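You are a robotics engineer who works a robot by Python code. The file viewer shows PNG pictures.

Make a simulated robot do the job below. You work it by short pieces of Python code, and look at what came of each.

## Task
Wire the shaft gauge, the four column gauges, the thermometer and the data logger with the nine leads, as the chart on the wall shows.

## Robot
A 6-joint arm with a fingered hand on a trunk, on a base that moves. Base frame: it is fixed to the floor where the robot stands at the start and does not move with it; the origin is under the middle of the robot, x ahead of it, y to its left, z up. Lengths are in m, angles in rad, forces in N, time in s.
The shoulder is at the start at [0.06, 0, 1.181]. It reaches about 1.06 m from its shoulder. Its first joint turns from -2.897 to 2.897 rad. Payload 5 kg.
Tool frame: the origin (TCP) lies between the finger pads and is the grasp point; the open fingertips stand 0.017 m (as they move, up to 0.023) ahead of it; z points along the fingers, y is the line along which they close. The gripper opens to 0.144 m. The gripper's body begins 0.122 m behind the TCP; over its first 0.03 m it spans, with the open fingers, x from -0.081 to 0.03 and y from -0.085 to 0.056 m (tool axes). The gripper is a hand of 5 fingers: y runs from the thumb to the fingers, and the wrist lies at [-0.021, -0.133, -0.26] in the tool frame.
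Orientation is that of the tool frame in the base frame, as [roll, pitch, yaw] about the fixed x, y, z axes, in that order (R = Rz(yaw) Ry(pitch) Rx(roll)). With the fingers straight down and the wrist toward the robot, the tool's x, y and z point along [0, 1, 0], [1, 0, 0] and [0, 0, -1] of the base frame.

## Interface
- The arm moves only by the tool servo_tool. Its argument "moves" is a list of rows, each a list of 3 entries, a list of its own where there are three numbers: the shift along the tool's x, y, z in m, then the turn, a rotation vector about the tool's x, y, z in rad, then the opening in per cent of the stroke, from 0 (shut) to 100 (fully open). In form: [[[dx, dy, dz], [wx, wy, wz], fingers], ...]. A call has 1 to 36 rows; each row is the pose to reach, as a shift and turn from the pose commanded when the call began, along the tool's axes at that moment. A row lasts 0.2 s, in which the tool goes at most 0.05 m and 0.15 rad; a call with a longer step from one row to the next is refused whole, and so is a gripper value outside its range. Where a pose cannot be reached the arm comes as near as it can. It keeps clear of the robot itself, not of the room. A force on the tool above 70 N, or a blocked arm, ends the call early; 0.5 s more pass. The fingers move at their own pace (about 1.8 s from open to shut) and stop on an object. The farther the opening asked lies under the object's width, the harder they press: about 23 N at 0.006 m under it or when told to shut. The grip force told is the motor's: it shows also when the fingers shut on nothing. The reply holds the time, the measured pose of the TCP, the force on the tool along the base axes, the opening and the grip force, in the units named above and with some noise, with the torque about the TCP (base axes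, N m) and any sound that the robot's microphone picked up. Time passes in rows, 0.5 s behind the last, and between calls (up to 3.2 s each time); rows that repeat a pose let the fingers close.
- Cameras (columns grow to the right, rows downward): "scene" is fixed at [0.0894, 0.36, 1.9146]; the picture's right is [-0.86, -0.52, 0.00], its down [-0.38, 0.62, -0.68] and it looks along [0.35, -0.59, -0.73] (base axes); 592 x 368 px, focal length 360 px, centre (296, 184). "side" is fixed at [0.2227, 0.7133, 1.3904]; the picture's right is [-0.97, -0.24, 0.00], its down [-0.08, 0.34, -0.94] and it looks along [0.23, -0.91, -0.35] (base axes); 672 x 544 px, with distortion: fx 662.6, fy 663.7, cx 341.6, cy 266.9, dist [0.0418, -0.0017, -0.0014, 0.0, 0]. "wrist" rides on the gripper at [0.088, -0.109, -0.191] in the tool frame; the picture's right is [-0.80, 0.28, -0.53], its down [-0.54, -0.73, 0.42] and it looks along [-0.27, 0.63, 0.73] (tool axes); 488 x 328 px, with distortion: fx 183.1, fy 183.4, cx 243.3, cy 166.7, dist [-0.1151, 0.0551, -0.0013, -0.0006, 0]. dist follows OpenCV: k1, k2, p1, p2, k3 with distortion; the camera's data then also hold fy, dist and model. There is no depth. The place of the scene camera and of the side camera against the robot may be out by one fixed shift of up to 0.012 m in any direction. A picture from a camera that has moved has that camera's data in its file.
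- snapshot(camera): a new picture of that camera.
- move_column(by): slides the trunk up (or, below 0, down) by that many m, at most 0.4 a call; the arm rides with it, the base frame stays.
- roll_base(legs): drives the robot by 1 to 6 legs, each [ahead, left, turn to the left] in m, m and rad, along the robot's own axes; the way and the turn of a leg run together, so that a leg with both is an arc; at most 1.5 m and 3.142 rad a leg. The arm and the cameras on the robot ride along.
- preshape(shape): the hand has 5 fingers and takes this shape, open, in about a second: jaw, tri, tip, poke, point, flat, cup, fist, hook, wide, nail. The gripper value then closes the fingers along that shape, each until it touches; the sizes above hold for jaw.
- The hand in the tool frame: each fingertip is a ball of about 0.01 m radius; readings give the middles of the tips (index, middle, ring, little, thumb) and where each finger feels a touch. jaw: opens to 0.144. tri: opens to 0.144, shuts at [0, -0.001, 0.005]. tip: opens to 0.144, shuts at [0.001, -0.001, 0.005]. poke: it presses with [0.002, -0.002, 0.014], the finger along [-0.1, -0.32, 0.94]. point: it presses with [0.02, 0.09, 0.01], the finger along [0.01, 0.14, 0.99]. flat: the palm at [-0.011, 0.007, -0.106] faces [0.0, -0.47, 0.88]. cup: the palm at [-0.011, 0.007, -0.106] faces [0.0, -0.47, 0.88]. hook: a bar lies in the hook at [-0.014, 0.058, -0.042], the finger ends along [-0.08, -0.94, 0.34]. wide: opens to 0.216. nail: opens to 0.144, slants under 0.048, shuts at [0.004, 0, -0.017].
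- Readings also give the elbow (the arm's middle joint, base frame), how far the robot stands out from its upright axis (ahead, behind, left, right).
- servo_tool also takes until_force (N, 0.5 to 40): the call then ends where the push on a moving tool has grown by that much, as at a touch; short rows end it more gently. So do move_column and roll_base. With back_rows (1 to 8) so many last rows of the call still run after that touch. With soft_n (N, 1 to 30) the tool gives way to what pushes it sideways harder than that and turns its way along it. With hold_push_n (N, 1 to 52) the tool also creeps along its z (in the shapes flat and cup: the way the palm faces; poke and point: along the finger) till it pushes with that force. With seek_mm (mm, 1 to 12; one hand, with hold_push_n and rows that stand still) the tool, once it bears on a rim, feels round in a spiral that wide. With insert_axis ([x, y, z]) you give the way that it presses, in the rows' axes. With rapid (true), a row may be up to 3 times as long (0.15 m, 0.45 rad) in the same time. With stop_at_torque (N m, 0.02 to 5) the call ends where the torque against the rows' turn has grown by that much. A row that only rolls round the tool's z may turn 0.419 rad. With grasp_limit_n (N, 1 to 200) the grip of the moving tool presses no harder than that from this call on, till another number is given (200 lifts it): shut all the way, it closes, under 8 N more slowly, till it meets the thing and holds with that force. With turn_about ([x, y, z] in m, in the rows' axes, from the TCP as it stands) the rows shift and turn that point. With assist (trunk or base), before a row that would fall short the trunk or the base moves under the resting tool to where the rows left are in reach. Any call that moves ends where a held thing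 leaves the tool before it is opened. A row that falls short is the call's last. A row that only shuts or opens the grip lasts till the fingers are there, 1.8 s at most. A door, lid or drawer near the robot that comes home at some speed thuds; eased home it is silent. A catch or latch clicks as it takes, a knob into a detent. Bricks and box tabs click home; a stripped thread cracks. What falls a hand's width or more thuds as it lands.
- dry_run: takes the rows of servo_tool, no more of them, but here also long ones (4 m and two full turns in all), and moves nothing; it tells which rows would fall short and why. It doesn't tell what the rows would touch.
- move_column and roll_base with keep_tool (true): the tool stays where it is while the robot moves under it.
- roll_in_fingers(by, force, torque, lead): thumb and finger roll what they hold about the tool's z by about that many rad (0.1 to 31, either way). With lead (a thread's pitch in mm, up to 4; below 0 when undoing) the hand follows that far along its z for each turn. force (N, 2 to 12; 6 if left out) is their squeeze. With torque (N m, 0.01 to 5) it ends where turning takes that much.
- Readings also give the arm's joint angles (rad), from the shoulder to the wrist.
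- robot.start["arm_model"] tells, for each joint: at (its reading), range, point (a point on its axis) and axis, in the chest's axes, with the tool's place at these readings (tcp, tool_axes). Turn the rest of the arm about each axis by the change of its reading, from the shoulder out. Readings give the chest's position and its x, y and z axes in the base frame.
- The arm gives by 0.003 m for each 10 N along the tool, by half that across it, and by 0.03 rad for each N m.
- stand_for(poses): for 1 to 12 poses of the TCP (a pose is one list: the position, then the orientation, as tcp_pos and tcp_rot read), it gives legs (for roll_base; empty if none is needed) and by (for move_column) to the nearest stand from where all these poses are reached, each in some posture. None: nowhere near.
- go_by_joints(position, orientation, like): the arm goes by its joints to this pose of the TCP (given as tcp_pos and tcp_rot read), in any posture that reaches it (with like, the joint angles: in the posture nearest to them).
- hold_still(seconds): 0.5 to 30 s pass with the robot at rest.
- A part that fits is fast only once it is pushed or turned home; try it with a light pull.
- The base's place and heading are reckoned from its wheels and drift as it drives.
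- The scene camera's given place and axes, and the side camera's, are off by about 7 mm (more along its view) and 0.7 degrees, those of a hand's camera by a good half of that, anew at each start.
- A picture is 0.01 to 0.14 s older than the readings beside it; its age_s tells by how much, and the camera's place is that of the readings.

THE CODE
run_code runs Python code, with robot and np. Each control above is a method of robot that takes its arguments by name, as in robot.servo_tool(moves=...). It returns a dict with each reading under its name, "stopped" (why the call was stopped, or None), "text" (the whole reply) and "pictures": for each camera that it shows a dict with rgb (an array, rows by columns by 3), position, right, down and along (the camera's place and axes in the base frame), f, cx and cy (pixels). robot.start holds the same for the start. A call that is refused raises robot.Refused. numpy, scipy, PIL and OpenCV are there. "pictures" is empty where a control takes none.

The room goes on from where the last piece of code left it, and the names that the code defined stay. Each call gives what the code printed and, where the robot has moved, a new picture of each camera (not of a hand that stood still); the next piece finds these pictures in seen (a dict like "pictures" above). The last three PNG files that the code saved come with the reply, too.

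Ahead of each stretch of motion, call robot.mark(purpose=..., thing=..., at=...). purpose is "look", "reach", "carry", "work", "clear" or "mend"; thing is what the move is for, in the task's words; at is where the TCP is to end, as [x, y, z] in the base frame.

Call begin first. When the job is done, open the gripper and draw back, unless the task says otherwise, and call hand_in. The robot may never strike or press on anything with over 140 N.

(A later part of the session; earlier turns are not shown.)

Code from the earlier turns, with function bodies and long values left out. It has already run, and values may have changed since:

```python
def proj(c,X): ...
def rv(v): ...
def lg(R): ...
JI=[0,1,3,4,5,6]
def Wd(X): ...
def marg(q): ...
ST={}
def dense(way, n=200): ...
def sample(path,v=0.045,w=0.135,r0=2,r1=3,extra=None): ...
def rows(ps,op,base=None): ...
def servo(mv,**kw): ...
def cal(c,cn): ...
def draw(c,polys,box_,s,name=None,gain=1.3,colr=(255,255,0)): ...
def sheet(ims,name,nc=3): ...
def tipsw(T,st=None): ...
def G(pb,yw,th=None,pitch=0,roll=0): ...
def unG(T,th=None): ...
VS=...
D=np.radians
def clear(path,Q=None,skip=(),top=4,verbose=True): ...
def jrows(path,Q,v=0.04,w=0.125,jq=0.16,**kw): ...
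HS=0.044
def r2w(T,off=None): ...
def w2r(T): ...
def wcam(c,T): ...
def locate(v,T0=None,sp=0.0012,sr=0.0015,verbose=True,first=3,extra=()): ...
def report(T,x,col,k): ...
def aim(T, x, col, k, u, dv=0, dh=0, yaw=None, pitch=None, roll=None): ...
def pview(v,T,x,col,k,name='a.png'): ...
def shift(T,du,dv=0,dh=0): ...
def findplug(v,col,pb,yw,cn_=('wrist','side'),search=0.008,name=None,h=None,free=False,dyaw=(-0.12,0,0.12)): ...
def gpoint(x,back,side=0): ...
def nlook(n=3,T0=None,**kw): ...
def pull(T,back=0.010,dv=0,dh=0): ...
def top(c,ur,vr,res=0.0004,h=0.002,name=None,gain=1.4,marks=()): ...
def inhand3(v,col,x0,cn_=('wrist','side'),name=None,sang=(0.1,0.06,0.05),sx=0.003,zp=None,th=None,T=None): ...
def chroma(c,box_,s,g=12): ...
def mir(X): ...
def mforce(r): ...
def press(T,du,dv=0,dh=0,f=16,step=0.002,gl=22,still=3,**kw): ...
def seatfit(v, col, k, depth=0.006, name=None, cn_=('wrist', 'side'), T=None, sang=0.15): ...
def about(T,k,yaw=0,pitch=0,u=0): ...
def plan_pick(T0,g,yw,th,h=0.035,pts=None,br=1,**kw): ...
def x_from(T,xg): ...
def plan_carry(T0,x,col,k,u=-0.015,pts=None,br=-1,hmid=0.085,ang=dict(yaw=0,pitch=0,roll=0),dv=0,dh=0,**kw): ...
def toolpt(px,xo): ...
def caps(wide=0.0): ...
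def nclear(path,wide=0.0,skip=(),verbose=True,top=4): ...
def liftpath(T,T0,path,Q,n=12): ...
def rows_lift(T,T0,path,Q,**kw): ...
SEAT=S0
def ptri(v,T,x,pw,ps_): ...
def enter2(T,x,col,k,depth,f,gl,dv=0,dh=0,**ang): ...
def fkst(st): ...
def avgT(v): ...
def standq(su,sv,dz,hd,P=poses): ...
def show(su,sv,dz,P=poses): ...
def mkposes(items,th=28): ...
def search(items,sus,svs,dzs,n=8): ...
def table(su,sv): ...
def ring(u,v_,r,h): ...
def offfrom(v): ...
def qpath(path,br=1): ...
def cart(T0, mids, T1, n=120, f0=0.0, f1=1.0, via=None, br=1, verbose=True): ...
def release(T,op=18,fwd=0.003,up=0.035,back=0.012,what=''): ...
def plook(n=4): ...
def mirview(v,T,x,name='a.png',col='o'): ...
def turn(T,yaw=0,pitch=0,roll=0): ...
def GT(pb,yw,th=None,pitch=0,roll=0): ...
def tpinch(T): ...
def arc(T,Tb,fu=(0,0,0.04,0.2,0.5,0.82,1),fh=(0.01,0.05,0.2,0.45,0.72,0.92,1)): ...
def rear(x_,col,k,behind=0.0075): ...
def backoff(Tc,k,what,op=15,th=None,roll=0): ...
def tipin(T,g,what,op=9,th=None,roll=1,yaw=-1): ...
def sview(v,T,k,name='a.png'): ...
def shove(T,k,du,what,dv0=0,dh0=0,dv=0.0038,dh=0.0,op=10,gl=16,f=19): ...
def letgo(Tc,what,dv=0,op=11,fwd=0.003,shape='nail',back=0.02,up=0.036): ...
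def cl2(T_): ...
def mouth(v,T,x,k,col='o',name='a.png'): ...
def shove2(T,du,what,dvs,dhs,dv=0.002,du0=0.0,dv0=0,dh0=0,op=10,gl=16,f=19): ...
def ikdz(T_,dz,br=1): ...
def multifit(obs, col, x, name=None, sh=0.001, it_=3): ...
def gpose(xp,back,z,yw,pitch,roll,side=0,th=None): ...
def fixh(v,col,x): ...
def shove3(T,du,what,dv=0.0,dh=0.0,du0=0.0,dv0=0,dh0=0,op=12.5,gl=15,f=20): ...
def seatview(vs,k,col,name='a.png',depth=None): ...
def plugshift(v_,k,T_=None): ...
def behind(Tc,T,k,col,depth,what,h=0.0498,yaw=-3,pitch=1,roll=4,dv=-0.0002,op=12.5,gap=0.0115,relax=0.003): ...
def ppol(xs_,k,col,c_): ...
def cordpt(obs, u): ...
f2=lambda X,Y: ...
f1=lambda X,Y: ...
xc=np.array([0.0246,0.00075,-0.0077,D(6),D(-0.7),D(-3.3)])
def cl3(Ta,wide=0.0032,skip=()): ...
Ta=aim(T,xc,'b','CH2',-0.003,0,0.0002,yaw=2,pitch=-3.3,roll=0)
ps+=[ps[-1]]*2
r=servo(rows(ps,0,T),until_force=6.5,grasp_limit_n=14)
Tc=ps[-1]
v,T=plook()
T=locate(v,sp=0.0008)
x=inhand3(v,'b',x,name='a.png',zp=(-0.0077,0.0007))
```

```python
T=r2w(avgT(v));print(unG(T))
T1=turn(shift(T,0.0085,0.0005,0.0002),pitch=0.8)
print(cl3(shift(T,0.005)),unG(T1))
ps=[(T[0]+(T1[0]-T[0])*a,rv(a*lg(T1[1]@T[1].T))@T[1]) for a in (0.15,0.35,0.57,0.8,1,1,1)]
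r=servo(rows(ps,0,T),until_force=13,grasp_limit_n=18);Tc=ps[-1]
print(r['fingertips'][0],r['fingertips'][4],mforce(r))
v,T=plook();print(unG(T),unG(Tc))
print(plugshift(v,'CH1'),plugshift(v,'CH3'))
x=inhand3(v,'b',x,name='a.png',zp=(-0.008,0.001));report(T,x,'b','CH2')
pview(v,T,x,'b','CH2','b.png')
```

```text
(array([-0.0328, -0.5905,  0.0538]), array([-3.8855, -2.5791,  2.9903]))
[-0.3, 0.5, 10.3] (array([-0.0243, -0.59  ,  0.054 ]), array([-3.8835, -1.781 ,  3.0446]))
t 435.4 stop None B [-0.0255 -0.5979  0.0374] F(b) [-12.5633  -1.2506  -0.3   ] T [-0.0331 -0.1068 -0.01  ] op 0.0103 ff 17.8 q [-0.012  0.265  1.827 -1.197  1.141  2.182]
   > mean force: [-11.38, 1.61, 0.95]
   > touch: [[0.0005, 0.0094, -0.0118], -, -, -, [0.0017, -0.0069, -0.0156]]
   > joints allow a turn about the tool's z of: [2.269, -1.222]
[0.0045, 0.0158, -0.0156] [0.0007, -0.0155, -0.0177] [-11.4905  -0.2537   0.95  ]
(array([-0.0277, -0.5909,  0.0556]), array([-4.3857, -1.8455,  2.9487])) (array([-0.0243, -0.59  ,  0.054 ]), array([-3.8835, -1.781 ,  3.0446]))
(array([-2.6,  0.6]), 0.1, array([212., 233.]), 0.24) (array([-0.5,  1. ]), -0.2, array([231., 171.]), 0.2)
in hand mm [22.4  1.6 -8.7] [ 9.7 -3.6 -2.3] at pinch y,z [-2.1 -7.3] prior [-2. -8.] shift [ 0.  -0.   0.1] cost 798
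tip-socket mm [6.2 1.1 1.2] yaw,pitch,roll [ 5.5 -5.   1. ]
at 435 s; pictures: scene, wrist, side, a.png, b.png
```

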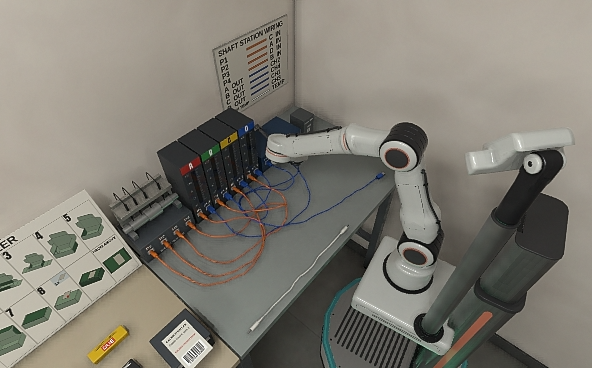

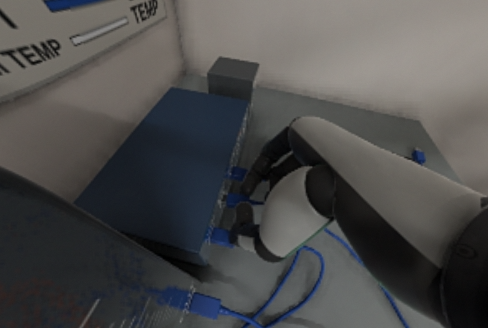

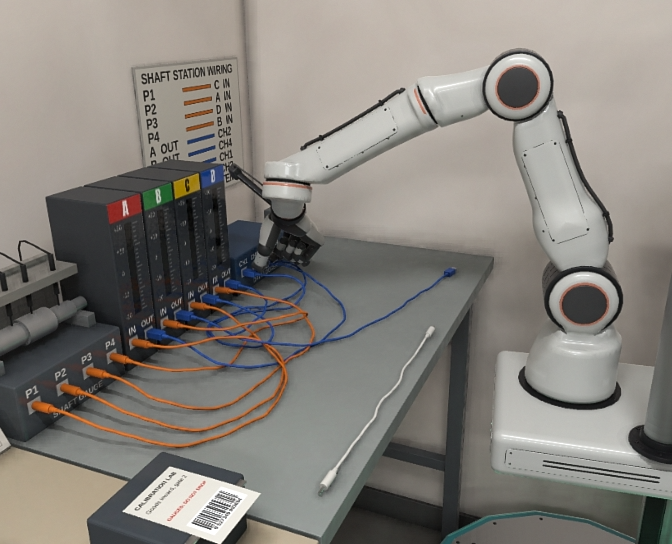

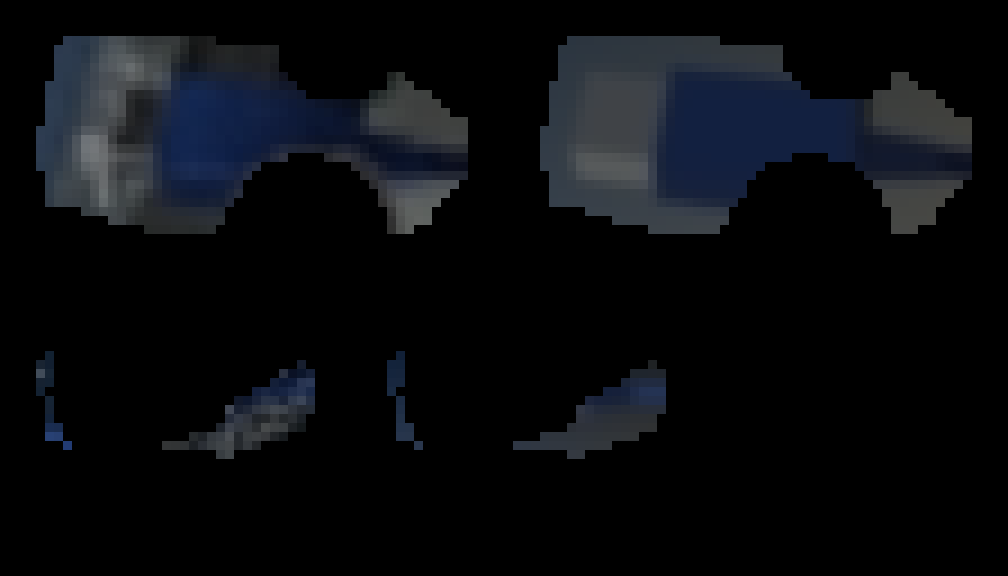

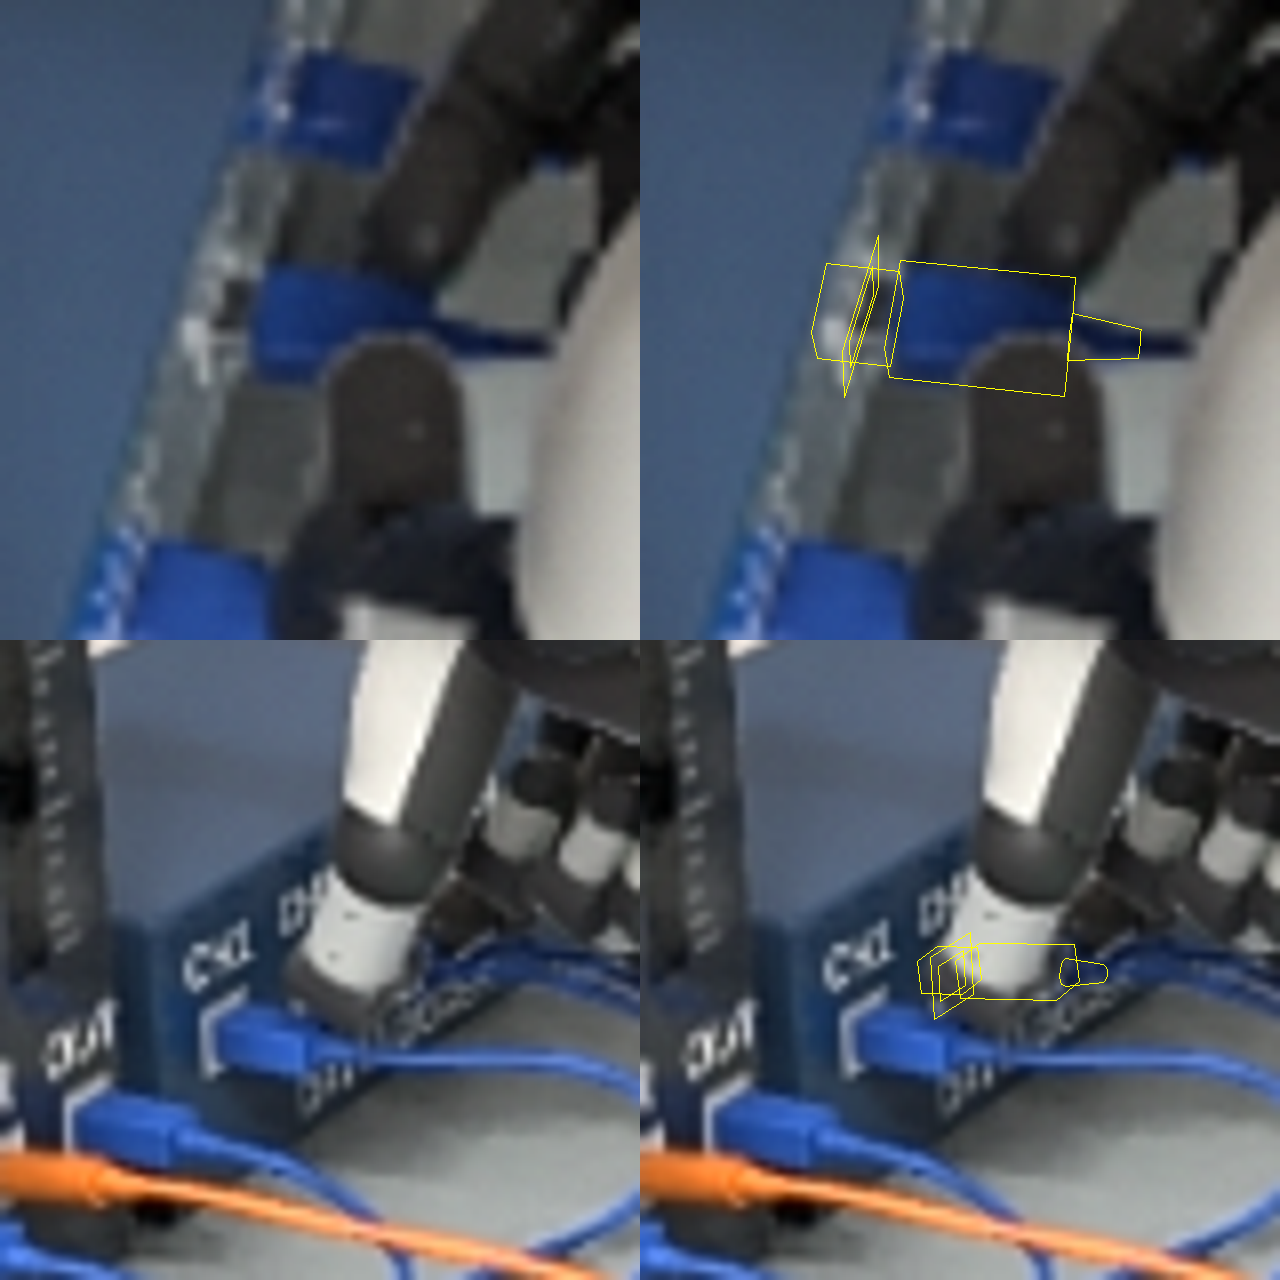

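```python
for h,rl in ((0.0498,2),(0.0505,2),(0.051,2)):
    print(h,cl3(G([-0.045,VS['CH2']-0.0008,h],D(-3),None,D(0),D(rl)),0.0065),cl3(G([-0.039,VS['CH2']-0.0002,h],D(-3),None,D(0),D(rl)),-0.002))
what="A OUT's blue lead into CH2"
r,Tc=behind(Tc,T,'CH2','b',0.006,what,h=0.0508,yaw=-3,pitch=0,roll=2,dv=-0.0008,op=11.5,gap=0.0115,relax=0.0034)
print(r['fingertips'][0],r['fingertips'][4])
v,T=plook();T=locate(v,sp=0.0008);print(unG(T),unG(Tc))
print(plugshift(v,'CH1'),plugshift(v,'CH3'))
xs=seatfit(v,'b','CH2',0.006,name='a.png')
seatview([v],'CH2','b','b.png',depth=xs[0])
c2=cal(v['side'],'side');c=wcam(v['wrist'],T)
uv=proj(c2,Wd([-0.04,VS['CH2'],HS]))[0];uw=proj(c,Wd([-0.03,VS['CH2'],HS]))[0]
bx=(uv[0]-35,uv[1]-25,uv[0]+45,uv[1]+25);bw=(uw[0]-35,uw[1]-25,uw[0]+45,uw[1]+25)
tp=[t[None] for t in tipsw(T,v['st'])[[0,4]]]
sheet([draw(c2,[],bx,9,gain=2.0),draw(c2,ppol(xs,'CH2','b',c2),bx,9,gain=2.0),draw(c,[],bw,9,gain=2.0),draw(c,ppol(xs,'CH2','b',c)+tp,bw,9,gain=2.0)],'c.png',2)
```

```text
0.0498 [-0.7, -0.0, 38.5] [4.5, 1.5, 32.5]
0.0505 [-0.1, 0.7, 38.5] [4.9, 2.1, 32.5]
0.051 [0.4, 1.1, 38.5] [5.3, 2.6, 32.5]
t 437.2 stop None B [-0.0426 -0.5975  0.0336] F(b) [ 0.1133 -0.6908  0.6   ] T [-0.0379 -0.0163  0.02  ] op 0.0171 ff 0.0 q [-0.024  0.218  1.92  -1.251  1.1    2.267]
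   > joints allow a turn about the tool's z of: [2.269, -1.222]
[0.0049, 0.0192, -0.0162] [0.0035, -0.0194, -0.0177]
locate n 5 shift(b) mm [-0.1 -0.2  1.1] rot mrad [-0.   0.1 -1.2] sg [0.2 0.2 0.6 1.3 1.4 1.1] cost 2.4
(array([-0.044 , -0.5906,  0.0516]), array([-3.219 , -0.1952,  1.7844])) (array([-0.0451, -0.5913,  0.0508]), array([-3., -0.,  2.]))
(array([-1.4,  0.7]), -0.4, array([197., 228.]), 0.34) (array([-1.2,  0.6]), -0.5, array([221., 168.]), 0.21)
seat depth mm 5.0 of 11.8 yaw,pitch [ 4.3 -0.8] shifts [-0.   0.  -0.   0.  -0.1  0.3] cost 716
at 437 s; pictures: scene, wrist, side, a.png, b.png, c.png
```

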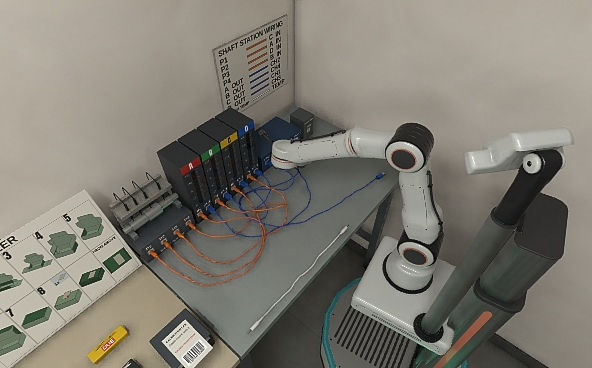

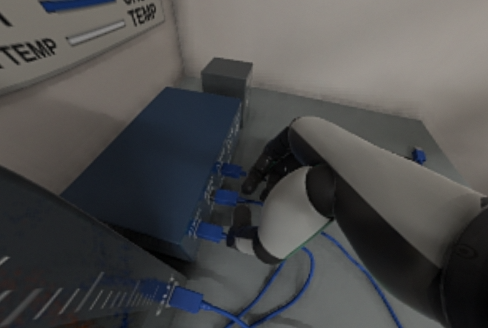

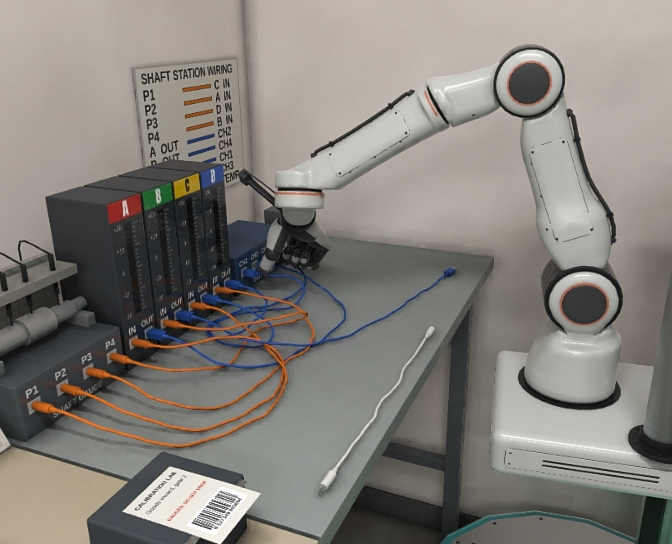

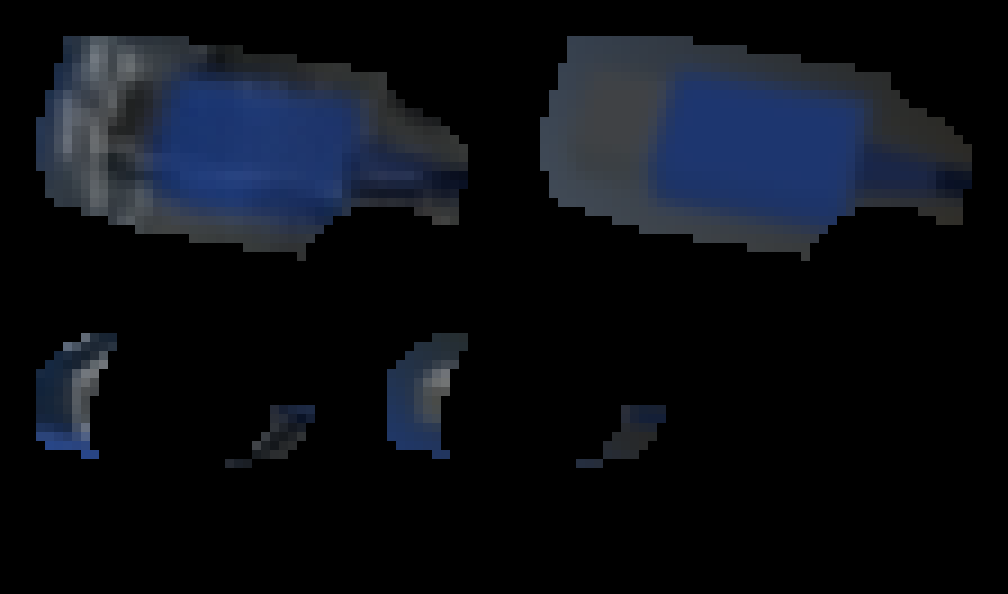

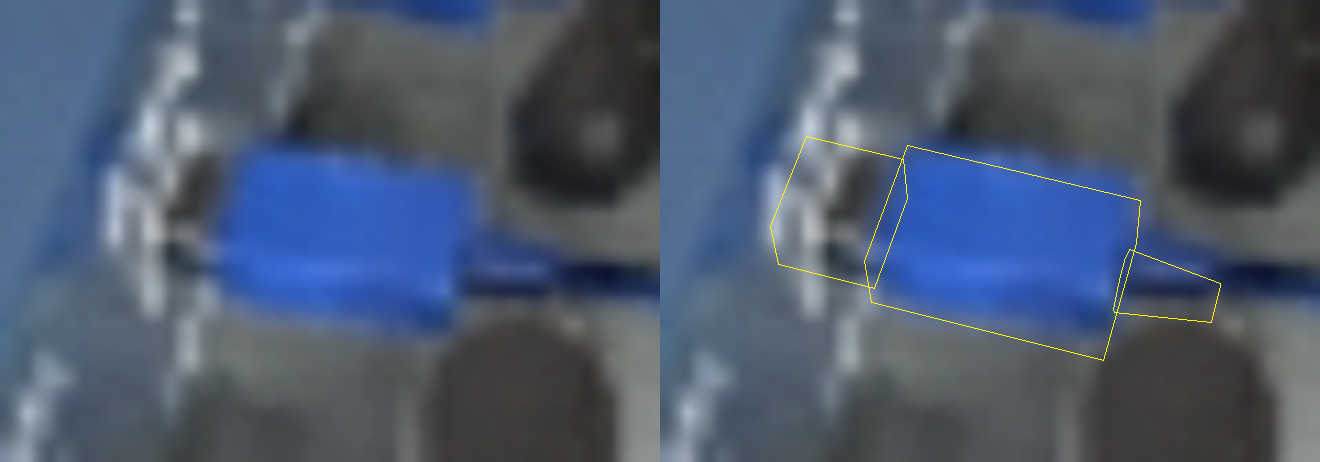

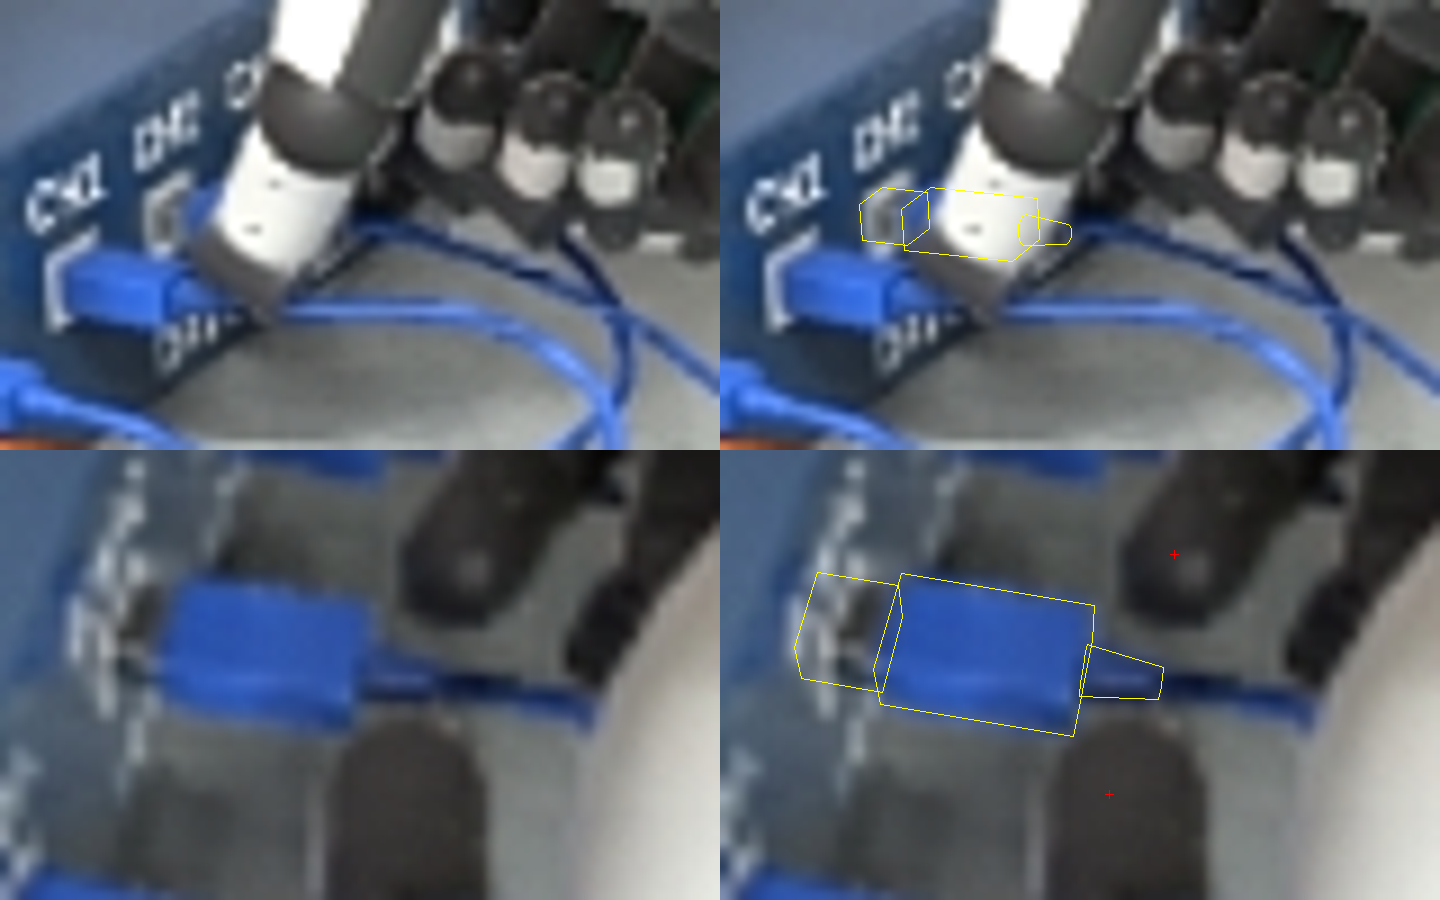

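```python
r,Tc=shove3(T,0.0128,what,dv=0.0014,dh=-0.0003,du0=-0.0014,dv0=-0.0014,dh0=-0.0012,op=11.5,gl=15,f=19)
print(mforce(r))
v,T=plook();T=locate(v,sp=0.0008);print(unG(T),unG(Tc))
SEAT['CH2']='b'
print(plugshift(v,'CH1'),plugshift(v,'CH2'),plugshift(v,'CH3'))
seatview([v],'CH2','b','b.png')
```

```text
t 440.3 stop stopped in row 9: the force on the tool changed by as much as was asked; the commanded pose now lies on the row's line, as far along as the tool got B [-0.0411 -0.5966  0.0297] F(b) [-4.0721  1.9666 -0.1   ] T [ 0.0508 -0.0626  0.1   ] op 0.0025 ff 15.1 q [-0.024  0.225  1.918 -1.248  1.091  2.272]
   > touch: [[0.0049, 0.0022, -0.0144], -, -, -, [0.0096, -0.009, -0.0069]]
   > joints allow a turn about the tool's z of: [2.269, -1.222]
   > stopped in row 9: the force on the tool changed by as much as was asked; the commanded pose now lies on the row's line, as far along as the tool got
[0.0044, 0.0086, -0.0163] [0.0031, -0.0154, -0.0173]
[-4.0721  1.9666 -0.1   ]
locate n 6 shift(b) mm [0.  0.1 0.1] rot mrad [0.1 0.2 0. ] sg [0.1 0.2 0.4 1.3 1.4 0.9] cost 0.8
(array([-0.0425, -0.5895,  0.0478]), array([-3.243 , -0.2852,  2.0395])) (array([-0.0326, -0.5906,  0.0501]), array([-3.219 , -0.1952,  1.7844]))
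(array([-2.1,  0. ]), 0.6, array([199., 226.]), 0.34) (array([-4.,  0.]), 0.7, array([211., 193.]), 0.21) (array([-0.9,  1.2]), -0.7, array([222., 165.]), 0.22)
at 440 s; pictures: scene, wrist, side, b.png
```

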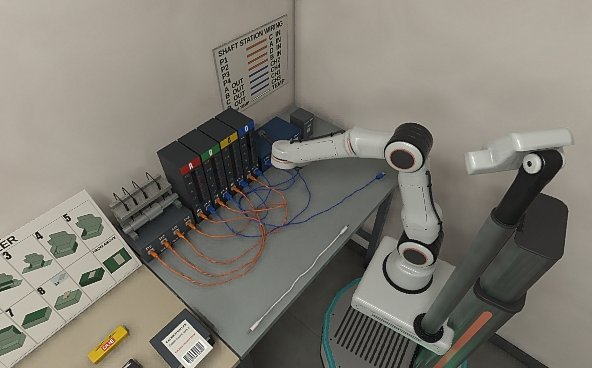

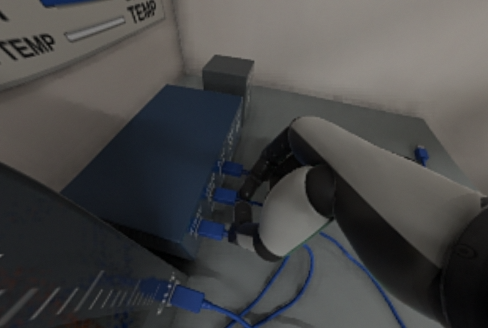

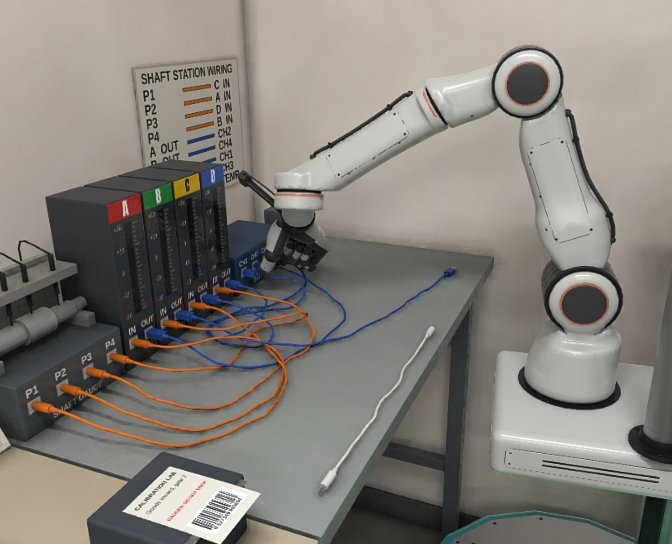

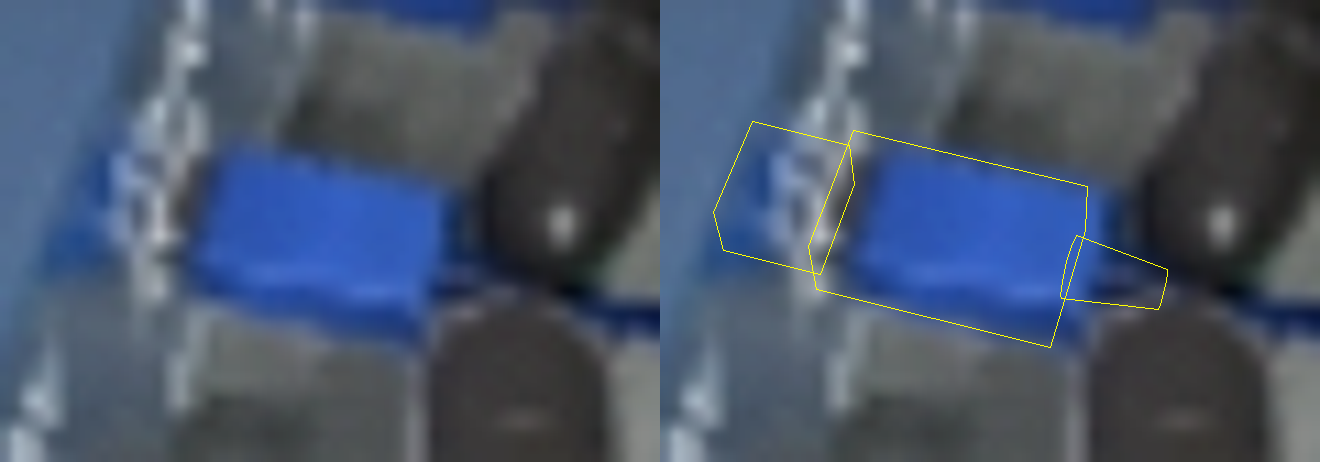

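```python
del SEAT['CH2']
Tc=shift(T,0.0012,-0.0003,0)
T1=turn(shift(Tc,-0.0012,-0.0008,0.002),roll=2)
print(unG(T1),cl3(shift(T1,0.0045),0.0))
ps=[T1,T1]+[shift(T1,du,0,0.0003) for du in (0.003,0.006,0.0085,0.0105,0.0105,0.0105)]
robot.mark(purpose='work',thing=what,at=[float(a) for a in w2r(shift(T1,0.004))[0]])
r=servo(rows(ps,0,Tc),until_force=20,grasp_limit_n=15);Tc=ps[-1]
print(r['fingertips'][0],r['fingertips'][4],mforce(r))
v,T=plook();T=locate(v,sp=0.0008);print(unG(T),unG(Tc))
SEAT['CH2']='b'
print(plugshift(v,'CH1'),plugshift(v,'CH2'),plugshift(v,'CH3'))
seatview([v],'CH2','b','b.png')
```

```text
(array([-0.0425, -0.5906,  0.0498]), array([-3.2311, -0.3982,  4.0364])) [2.1, 2.6, 30.0]
t 442.0 stop None B [-0.0364 -0.5968  0.0316] F(b) [-17.815    2.3466  -0.2   ] T [ 0.0308 -0.1875  0.04  ] op 0.0023 ff 15.5 q [-0.007  0.23   1.897 -1.197  1.072  2.246]
   > mean force: [-15.5, 5.14, 0.34]
   > touch: [[0.0087, 0.003, -0.0099], -, -, -, [0.0102, -0.0092, -0.0081]]
   > joints allow a turn about the tool's z of: [2.269, -1.222]
   > heard: snap
[0.005, 0.009, -0.0172] [0.0018, -0.0153, -0.0165] [-16.1277   2.5627   0.34  ]
locate n 3 shift(b) mm [-0.1  0.   0.7] rot mrad [ 0.1  0.1 -0.9] sg [0.2 0.2 0.6 1.4 1.4 1. ] cost 0.6
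(array([-0.0383, -0.5905,  0.0492]), array([-3.5076, -0.3891,  4.0845])) (array([-0.032 , -0.5906,  0.0501]), array([-3.2311, -0.3982,  4.0364]))
(array([-2.7, -0.3]), 1.8, array([202., 229.]), 0.31) (array([-0.1, -0.8]), 2.3, array([214., 195.]), 0.26) (array([-1.3,  0.8]), -0.5, array([224., 167.]), 0.24)
at 442 s; pictures: scene, wrist, side, b.png
```

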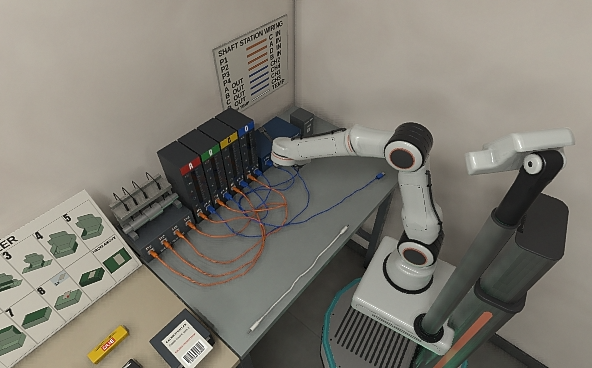

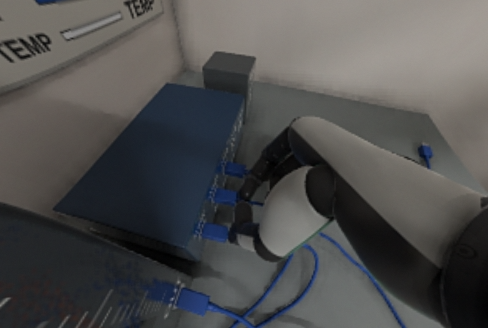

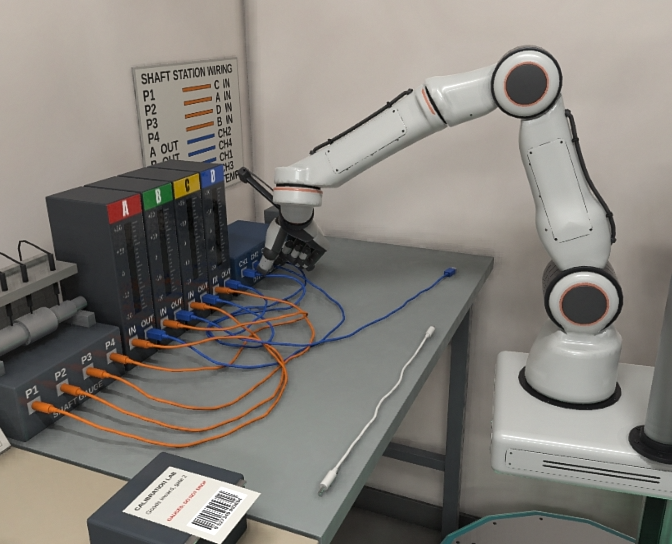

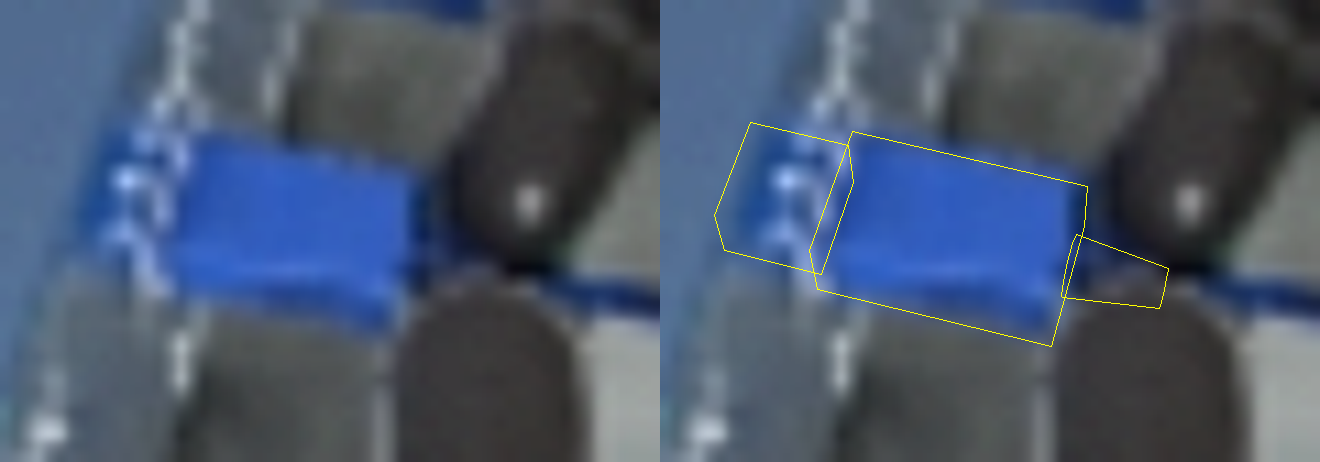

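```python
v_prev=v
robot.mark(purpose='work',thing="light pull on the plug in CH2",at=[float(a) for a in w2r(shift(T,-0.005))[0]])
f=pull(Tc,0.012,0.0008,0);Tc=shift(Tc,-0.012,0.0008,0)
print(f,ST['fingertips'][0],ST['fingertips'][4])
v,T=plook();T=locate(v,sp=0.0008);print(unG(T),unG(Tc))
print(plugshift(v,'CH1'),plugshift(v,'CH2'),plugshift(v,'CH3'))
seatview([v_prev,v],'CH2','b','b.png')
x8=findplug(v,'b',(-0.37,-0.82),D(-100),cn_=('side',),search=0.016,name='a.png',dyaw=(-0.25,-0.12,0,0.12,0.25))
top(cal(v['scene'],'scene'),(-0.45,0.02),(0.05,-0.9),res=0.0008,name='c.png')
```

```text
t 443.5 stop None B [-0.0421 -0.5969  0.0325] F(b) [ 2.9412 -0.6322  0.    ] T [0.0181 0.0131 0.    ] op 0.0002 ff 14.6 q [-0.01   0.211  1.916 -1.201  1.072  2.25 ]
   > mean force: [2.93, -1.03, -0.05]
   > touch: [[0.0102, 0.0023, -0.0072], -, -, -, [0.0096, -0.005, -0.0066]]
   > joints allow a turn about the tool's z of: [2.269, -1.222]
2.941153270799214 [0.0059, 0.0076, -0.016] [0.0034, -0.0121, -0.0181]
locate n 6 shift(b) mm [-0.7 -0.5  1.2] rot mrad [-0.3 -0.3 -1.7] sg [0.2 0.2 0.5 1.4 1.4 1.1] cost 3.2
(array([-0.0436, -0.5904,  0.0509]), array([-3.4297, -0.3863,  4.0133])) (array([-0.044 , -0.5898,  0.0501]), array([-3.2311, -0.3982,  4.0364]))
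(array([-2.4, -0.2]), 0.3, array([198., 228.]), 0.27) (array([-0.9, -0. ]), 0.5, array([211., 194.]), 0.22) (array([-1.7,  0.6]), -0.4, array([221., 166.]), 0.21)
plug front [-0.3742 -0.8176  0.0042] yaw,pitch,roll [-101.3    0.     0. ] cost 128 n [281]
at 443 s; pictures: scene, wrist, side, b.png, a.png, c.png
```

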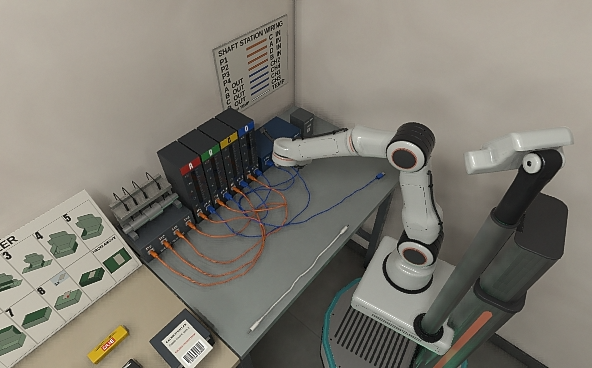

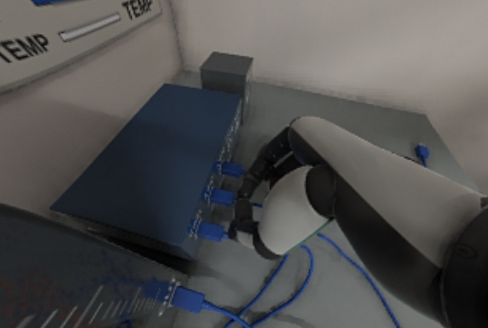

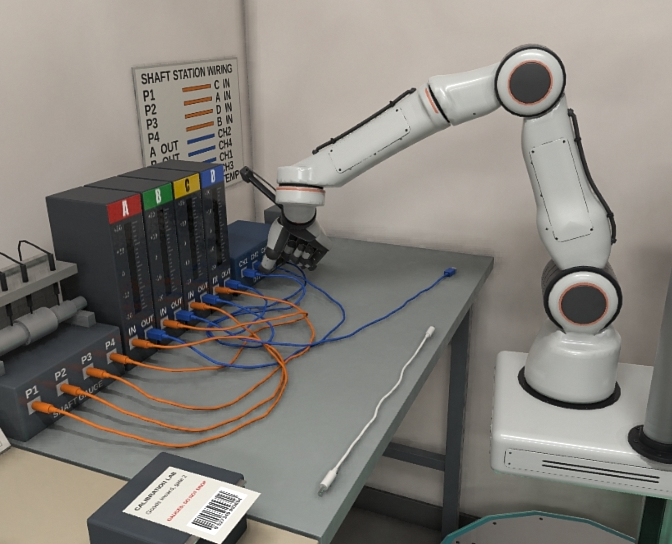

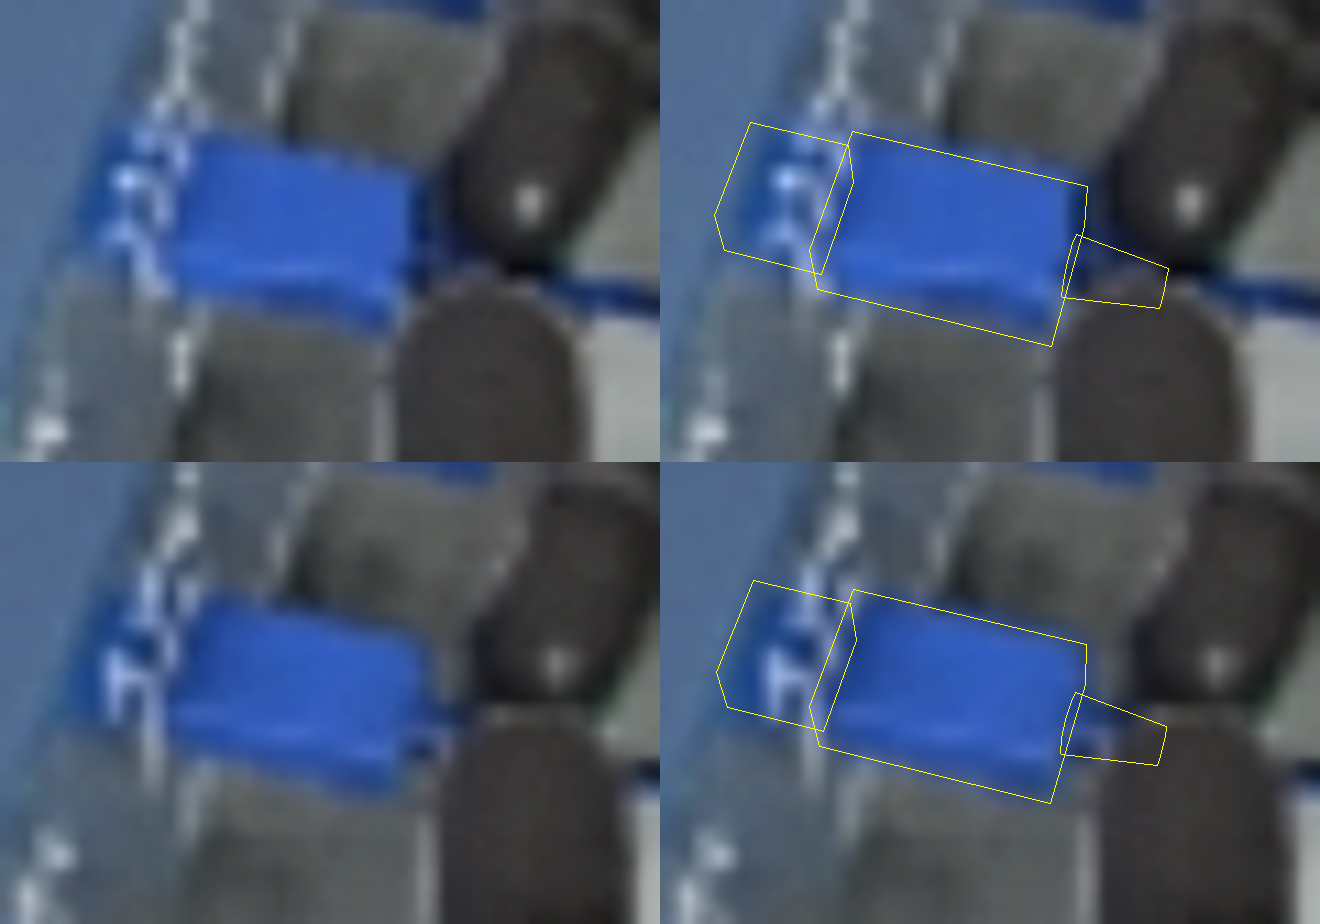

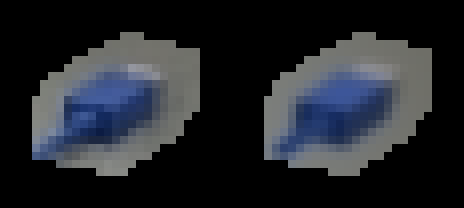

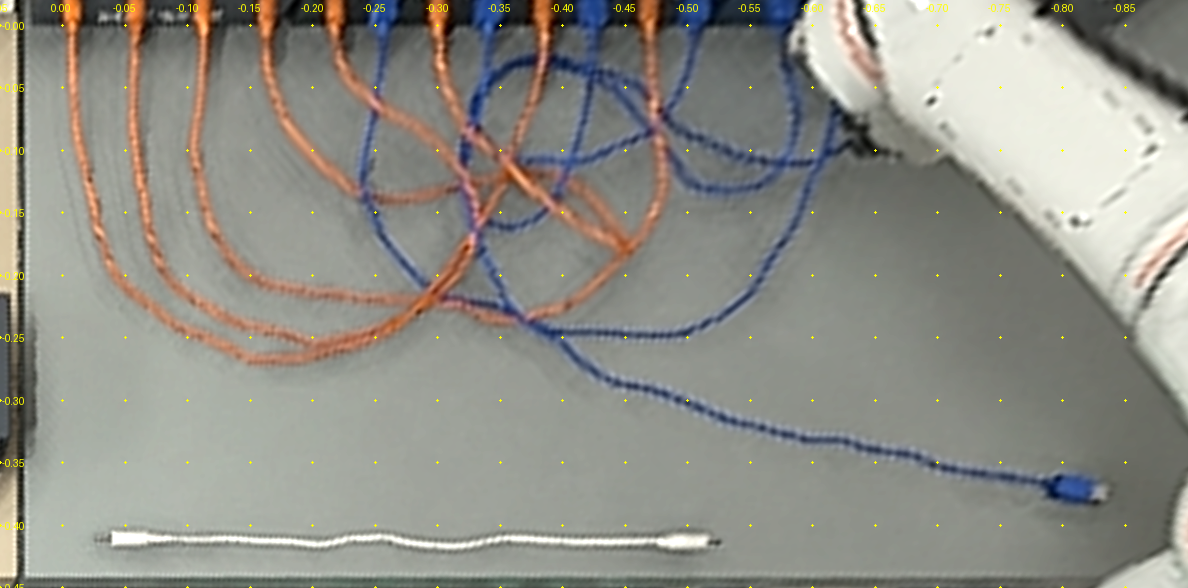

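```python
SEAT['CH2']='b'
for z,rl in ((-0.006,0),(-0.007,5),(-0.0075,7)):
  for pr in (0,2):
    xx=np.array([0.0245,0.001,z,D(5),0,D(-rl)]);out=[]
    for u,pt in ((0.0,-2),(0.006,-2),(0.0128,-0.5)):
        Ta=aim(T,xx,'b','CH4',u,yaw=1,pitch=pt,roll=pr);out.append(cl3(Ta)[1])
    print(z,rl,pr,unG(Ta)[0].round(4),unG(Ta)[1].round(1),out,[(k,round(d,3)) for k,(d,i) in clear([Ta],verbose=False,top=3)])
xg=x8.copy();g_=gpoint(xg,0.0245)
for yw in (-104,-100):
  for rl in (0,5):
    for h in (0.032,0.011):
        q=ikdz(G([*g_,h],D(yw),None,0,D(rl)),0);print(yw,rl,h,None if q is None else q[JI].round(2),round(marg(q),2))
```

```text
-0.006 0 0 [-0.0234 -0.68    0.0503] [-4.  -0.5 -0. ] [-0.2, -3.8, -5.0] [(('ip', 'logger'), 0.011), (('thumb', 'logger'), 0.012), (('idx', 'logger'), 0.014)]
-0.006 0 2 [-0.0234 -0.6802  0.0504] [-4.  -0.7  1.9] [0.6, -2.5, -3.7] [(('ip', 'logger'), 0.011), (('thumb', 'logger'), 0.012), (('idx', 'logger'), 0.014)]
-0.007 5 0 [-0.0234 -0.6806  0.0514] [-4.  -0.9  4.9] [2.8, 0.4, -0.7] [(('ip', 'logger'), 0.011), (('thumb', 'logger'), 0.012), (('idx', 'logger'), 0.014)]
-0.007 5 2 [-0.0234 -0.6809  0.0514] [-4.  -1.1  6.9] [3.8, 1.6, 0.6] [(('ip', 'logger'), 0.011), (('thumb', 'logger'), 0.012), (('idx', 'logger'), 0.014)]
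-0.0075 7 0 [-0.0234 -0.6809  0.0519] [-4.  -1.1  6.9] [4.2, 2.1, 1.1] [(('ip', 'logger'), 0.011), (('thumb', 'logger'), 0.012), (('idx', 'logger'), 0.014)]
-0.0075 7 2 [-0.0234 -0.6812  0.0519] [-3.9 -1.3  8.9] [5.3, 3.3, 2.4] [(('ip', 'logger'), 0.011), (('thumb', 'logger'), 0.012), (('idx', 'logger'), 0.014)]
-104 0 0.032 [ 0.47  0.21  1.99 -1.11  1.99  2.74] 0.26
-104 0 0.011 [ 0.47  0.24  2.01 -1.07  1.92  2.79] 0.21
-104 5 0.032 [ 0.48  0.15  2.04 -1.05  1.89  2.82] 0.19
-104 5 0.011 [ 0.47  0.18  2.06 -1.02  1.82  2.87] 0.13
-100 0 0.032 [ 0.45  0.19  2.03 -1.12  1.95  2.72] 0.28
-100 0 0.011 [ 0.45  0.22  2.04 -1.09  1.88  2.78] 0.22
-100 5 0.032 [ 0.46  0.12  2.07 -1.07  1.85  2.8 ] 0.2
-100 5 0.011 [ 0.46  0.16  2.09 -1.04  1.79  2.85] 0.15
at 443 s; pictures: none, as the robot has not moved
```

```python
xg=np.array([-0.3735,-0.820,D(-99.5),0.0042,0,0]);g_=gpoint(xg,0.0245)
Tp=G([g_[0],g_[1]-0.002,0.032],xg[2]-D(3.5),None,0,D(5.5))
T0=shift(Tc,-0.005,0,0.02)
path,Q=cart(T0,[(-0.11,-0.61,0.09),(-0.24,-0.69,0.09),(-0.34,-0.77,0.062)],Tp,f0=0.08,f1=0.97)
ps=[shift(Tc,0,0,0.003),shift(Tc,-0.0015,0,0.01),T0]+jrows(path,Q,r0=1)
mv=rows(ps,[7.5,9]+[16.5]*(len(ps)-2),Tc);tx=robot.dry_run(moves=mv)['text'];print(len(mv),tx[:30]);assert tx.startswith('every')
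robot.mark(purpose='clear',thing="plug in CH2",at=[float(a) for a in w2r(Tc)[0]])
r=servo(rows([Tc],7.5,Tc))
robot.mark(purpose='reach',thing="free plug of B OUT's blue lead",at=[float(a) for a in w2r(G([*g_,0.012],xg[2]-D(3.5),None,0,D(5.5)))[0]])
r=servo(mv)
v,T=plook();print(unG(T))
xg=findplug(v,'b',xg[:2],xg[2],cn_=('wrist',),search=0.004,name='a.png')
print(gpoint(xg,0.0245))
draw(cal(v['side'],'side'),[],(190,230,330,310),9,name='b.png',gain=1.5)
```

```text
clear [(('lit', 'table'), 0.023, 119), (('ring', 'table'), 0.029, 119), (('mid', 'table'), 0.033, 119), (('ring2', 'table'), 0.035, 119), (('ip', 'logger'), 0.037, 0)]
plug clear mm [(('idx', 'CH2'), 16.4, 0), (('thumb', 'CH2'), 18.5, 0), (('idx2', 'CH3'), 20.3, 0), (('idx', 'CH3'), 20.5, 0)]
qmin [-0.02 -0.    1.92 -1.22  1.1   2.18] qmax [ 0.48  0.17  2.06 -1.06  1.94  2.81]
21 every row is in reach
fingerti
t 444.8 stop None B [-0.0427 -0.5962  0.0335] F(b) [ 0.673  -0.3963  0.6   ] T [0.0066 0.0214 0.03  ] op 0.011 ff 0.0 q [-0.012  0.209  1.92  -1.203  1.072  2.251]
   > mean force: [1.31, -0.34, 0.0]
   > joints allow a turn about the tool's z of: [2.269, -1.222]
t 449.5 stop None B [-0.3767 -0.8093  0.0161] F(b) [-0.5744  0.4125  0.5   ] T [-0.0361  0.0346 -0.01  ] op 0.0205 ff 0.0 q [ 0.478  0.145  2.044 -1.056  1.869  2.815]
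   > joints allow a turn about the tool's z of: [0.349, -1.571]
(array([-0.3703, -0.8002,  0.033 ]), array([-103.2365,   -0.0548,    5.5397]))
plug front [-0.3728 -0.8166  0.0042] yaw,pitch,roll [-100.4    0.     0. ] cost 183 n [530]
[-0.3683 -0.7925]
at 449 s; pictures: scene, wrist, side, a.png, b.png
```

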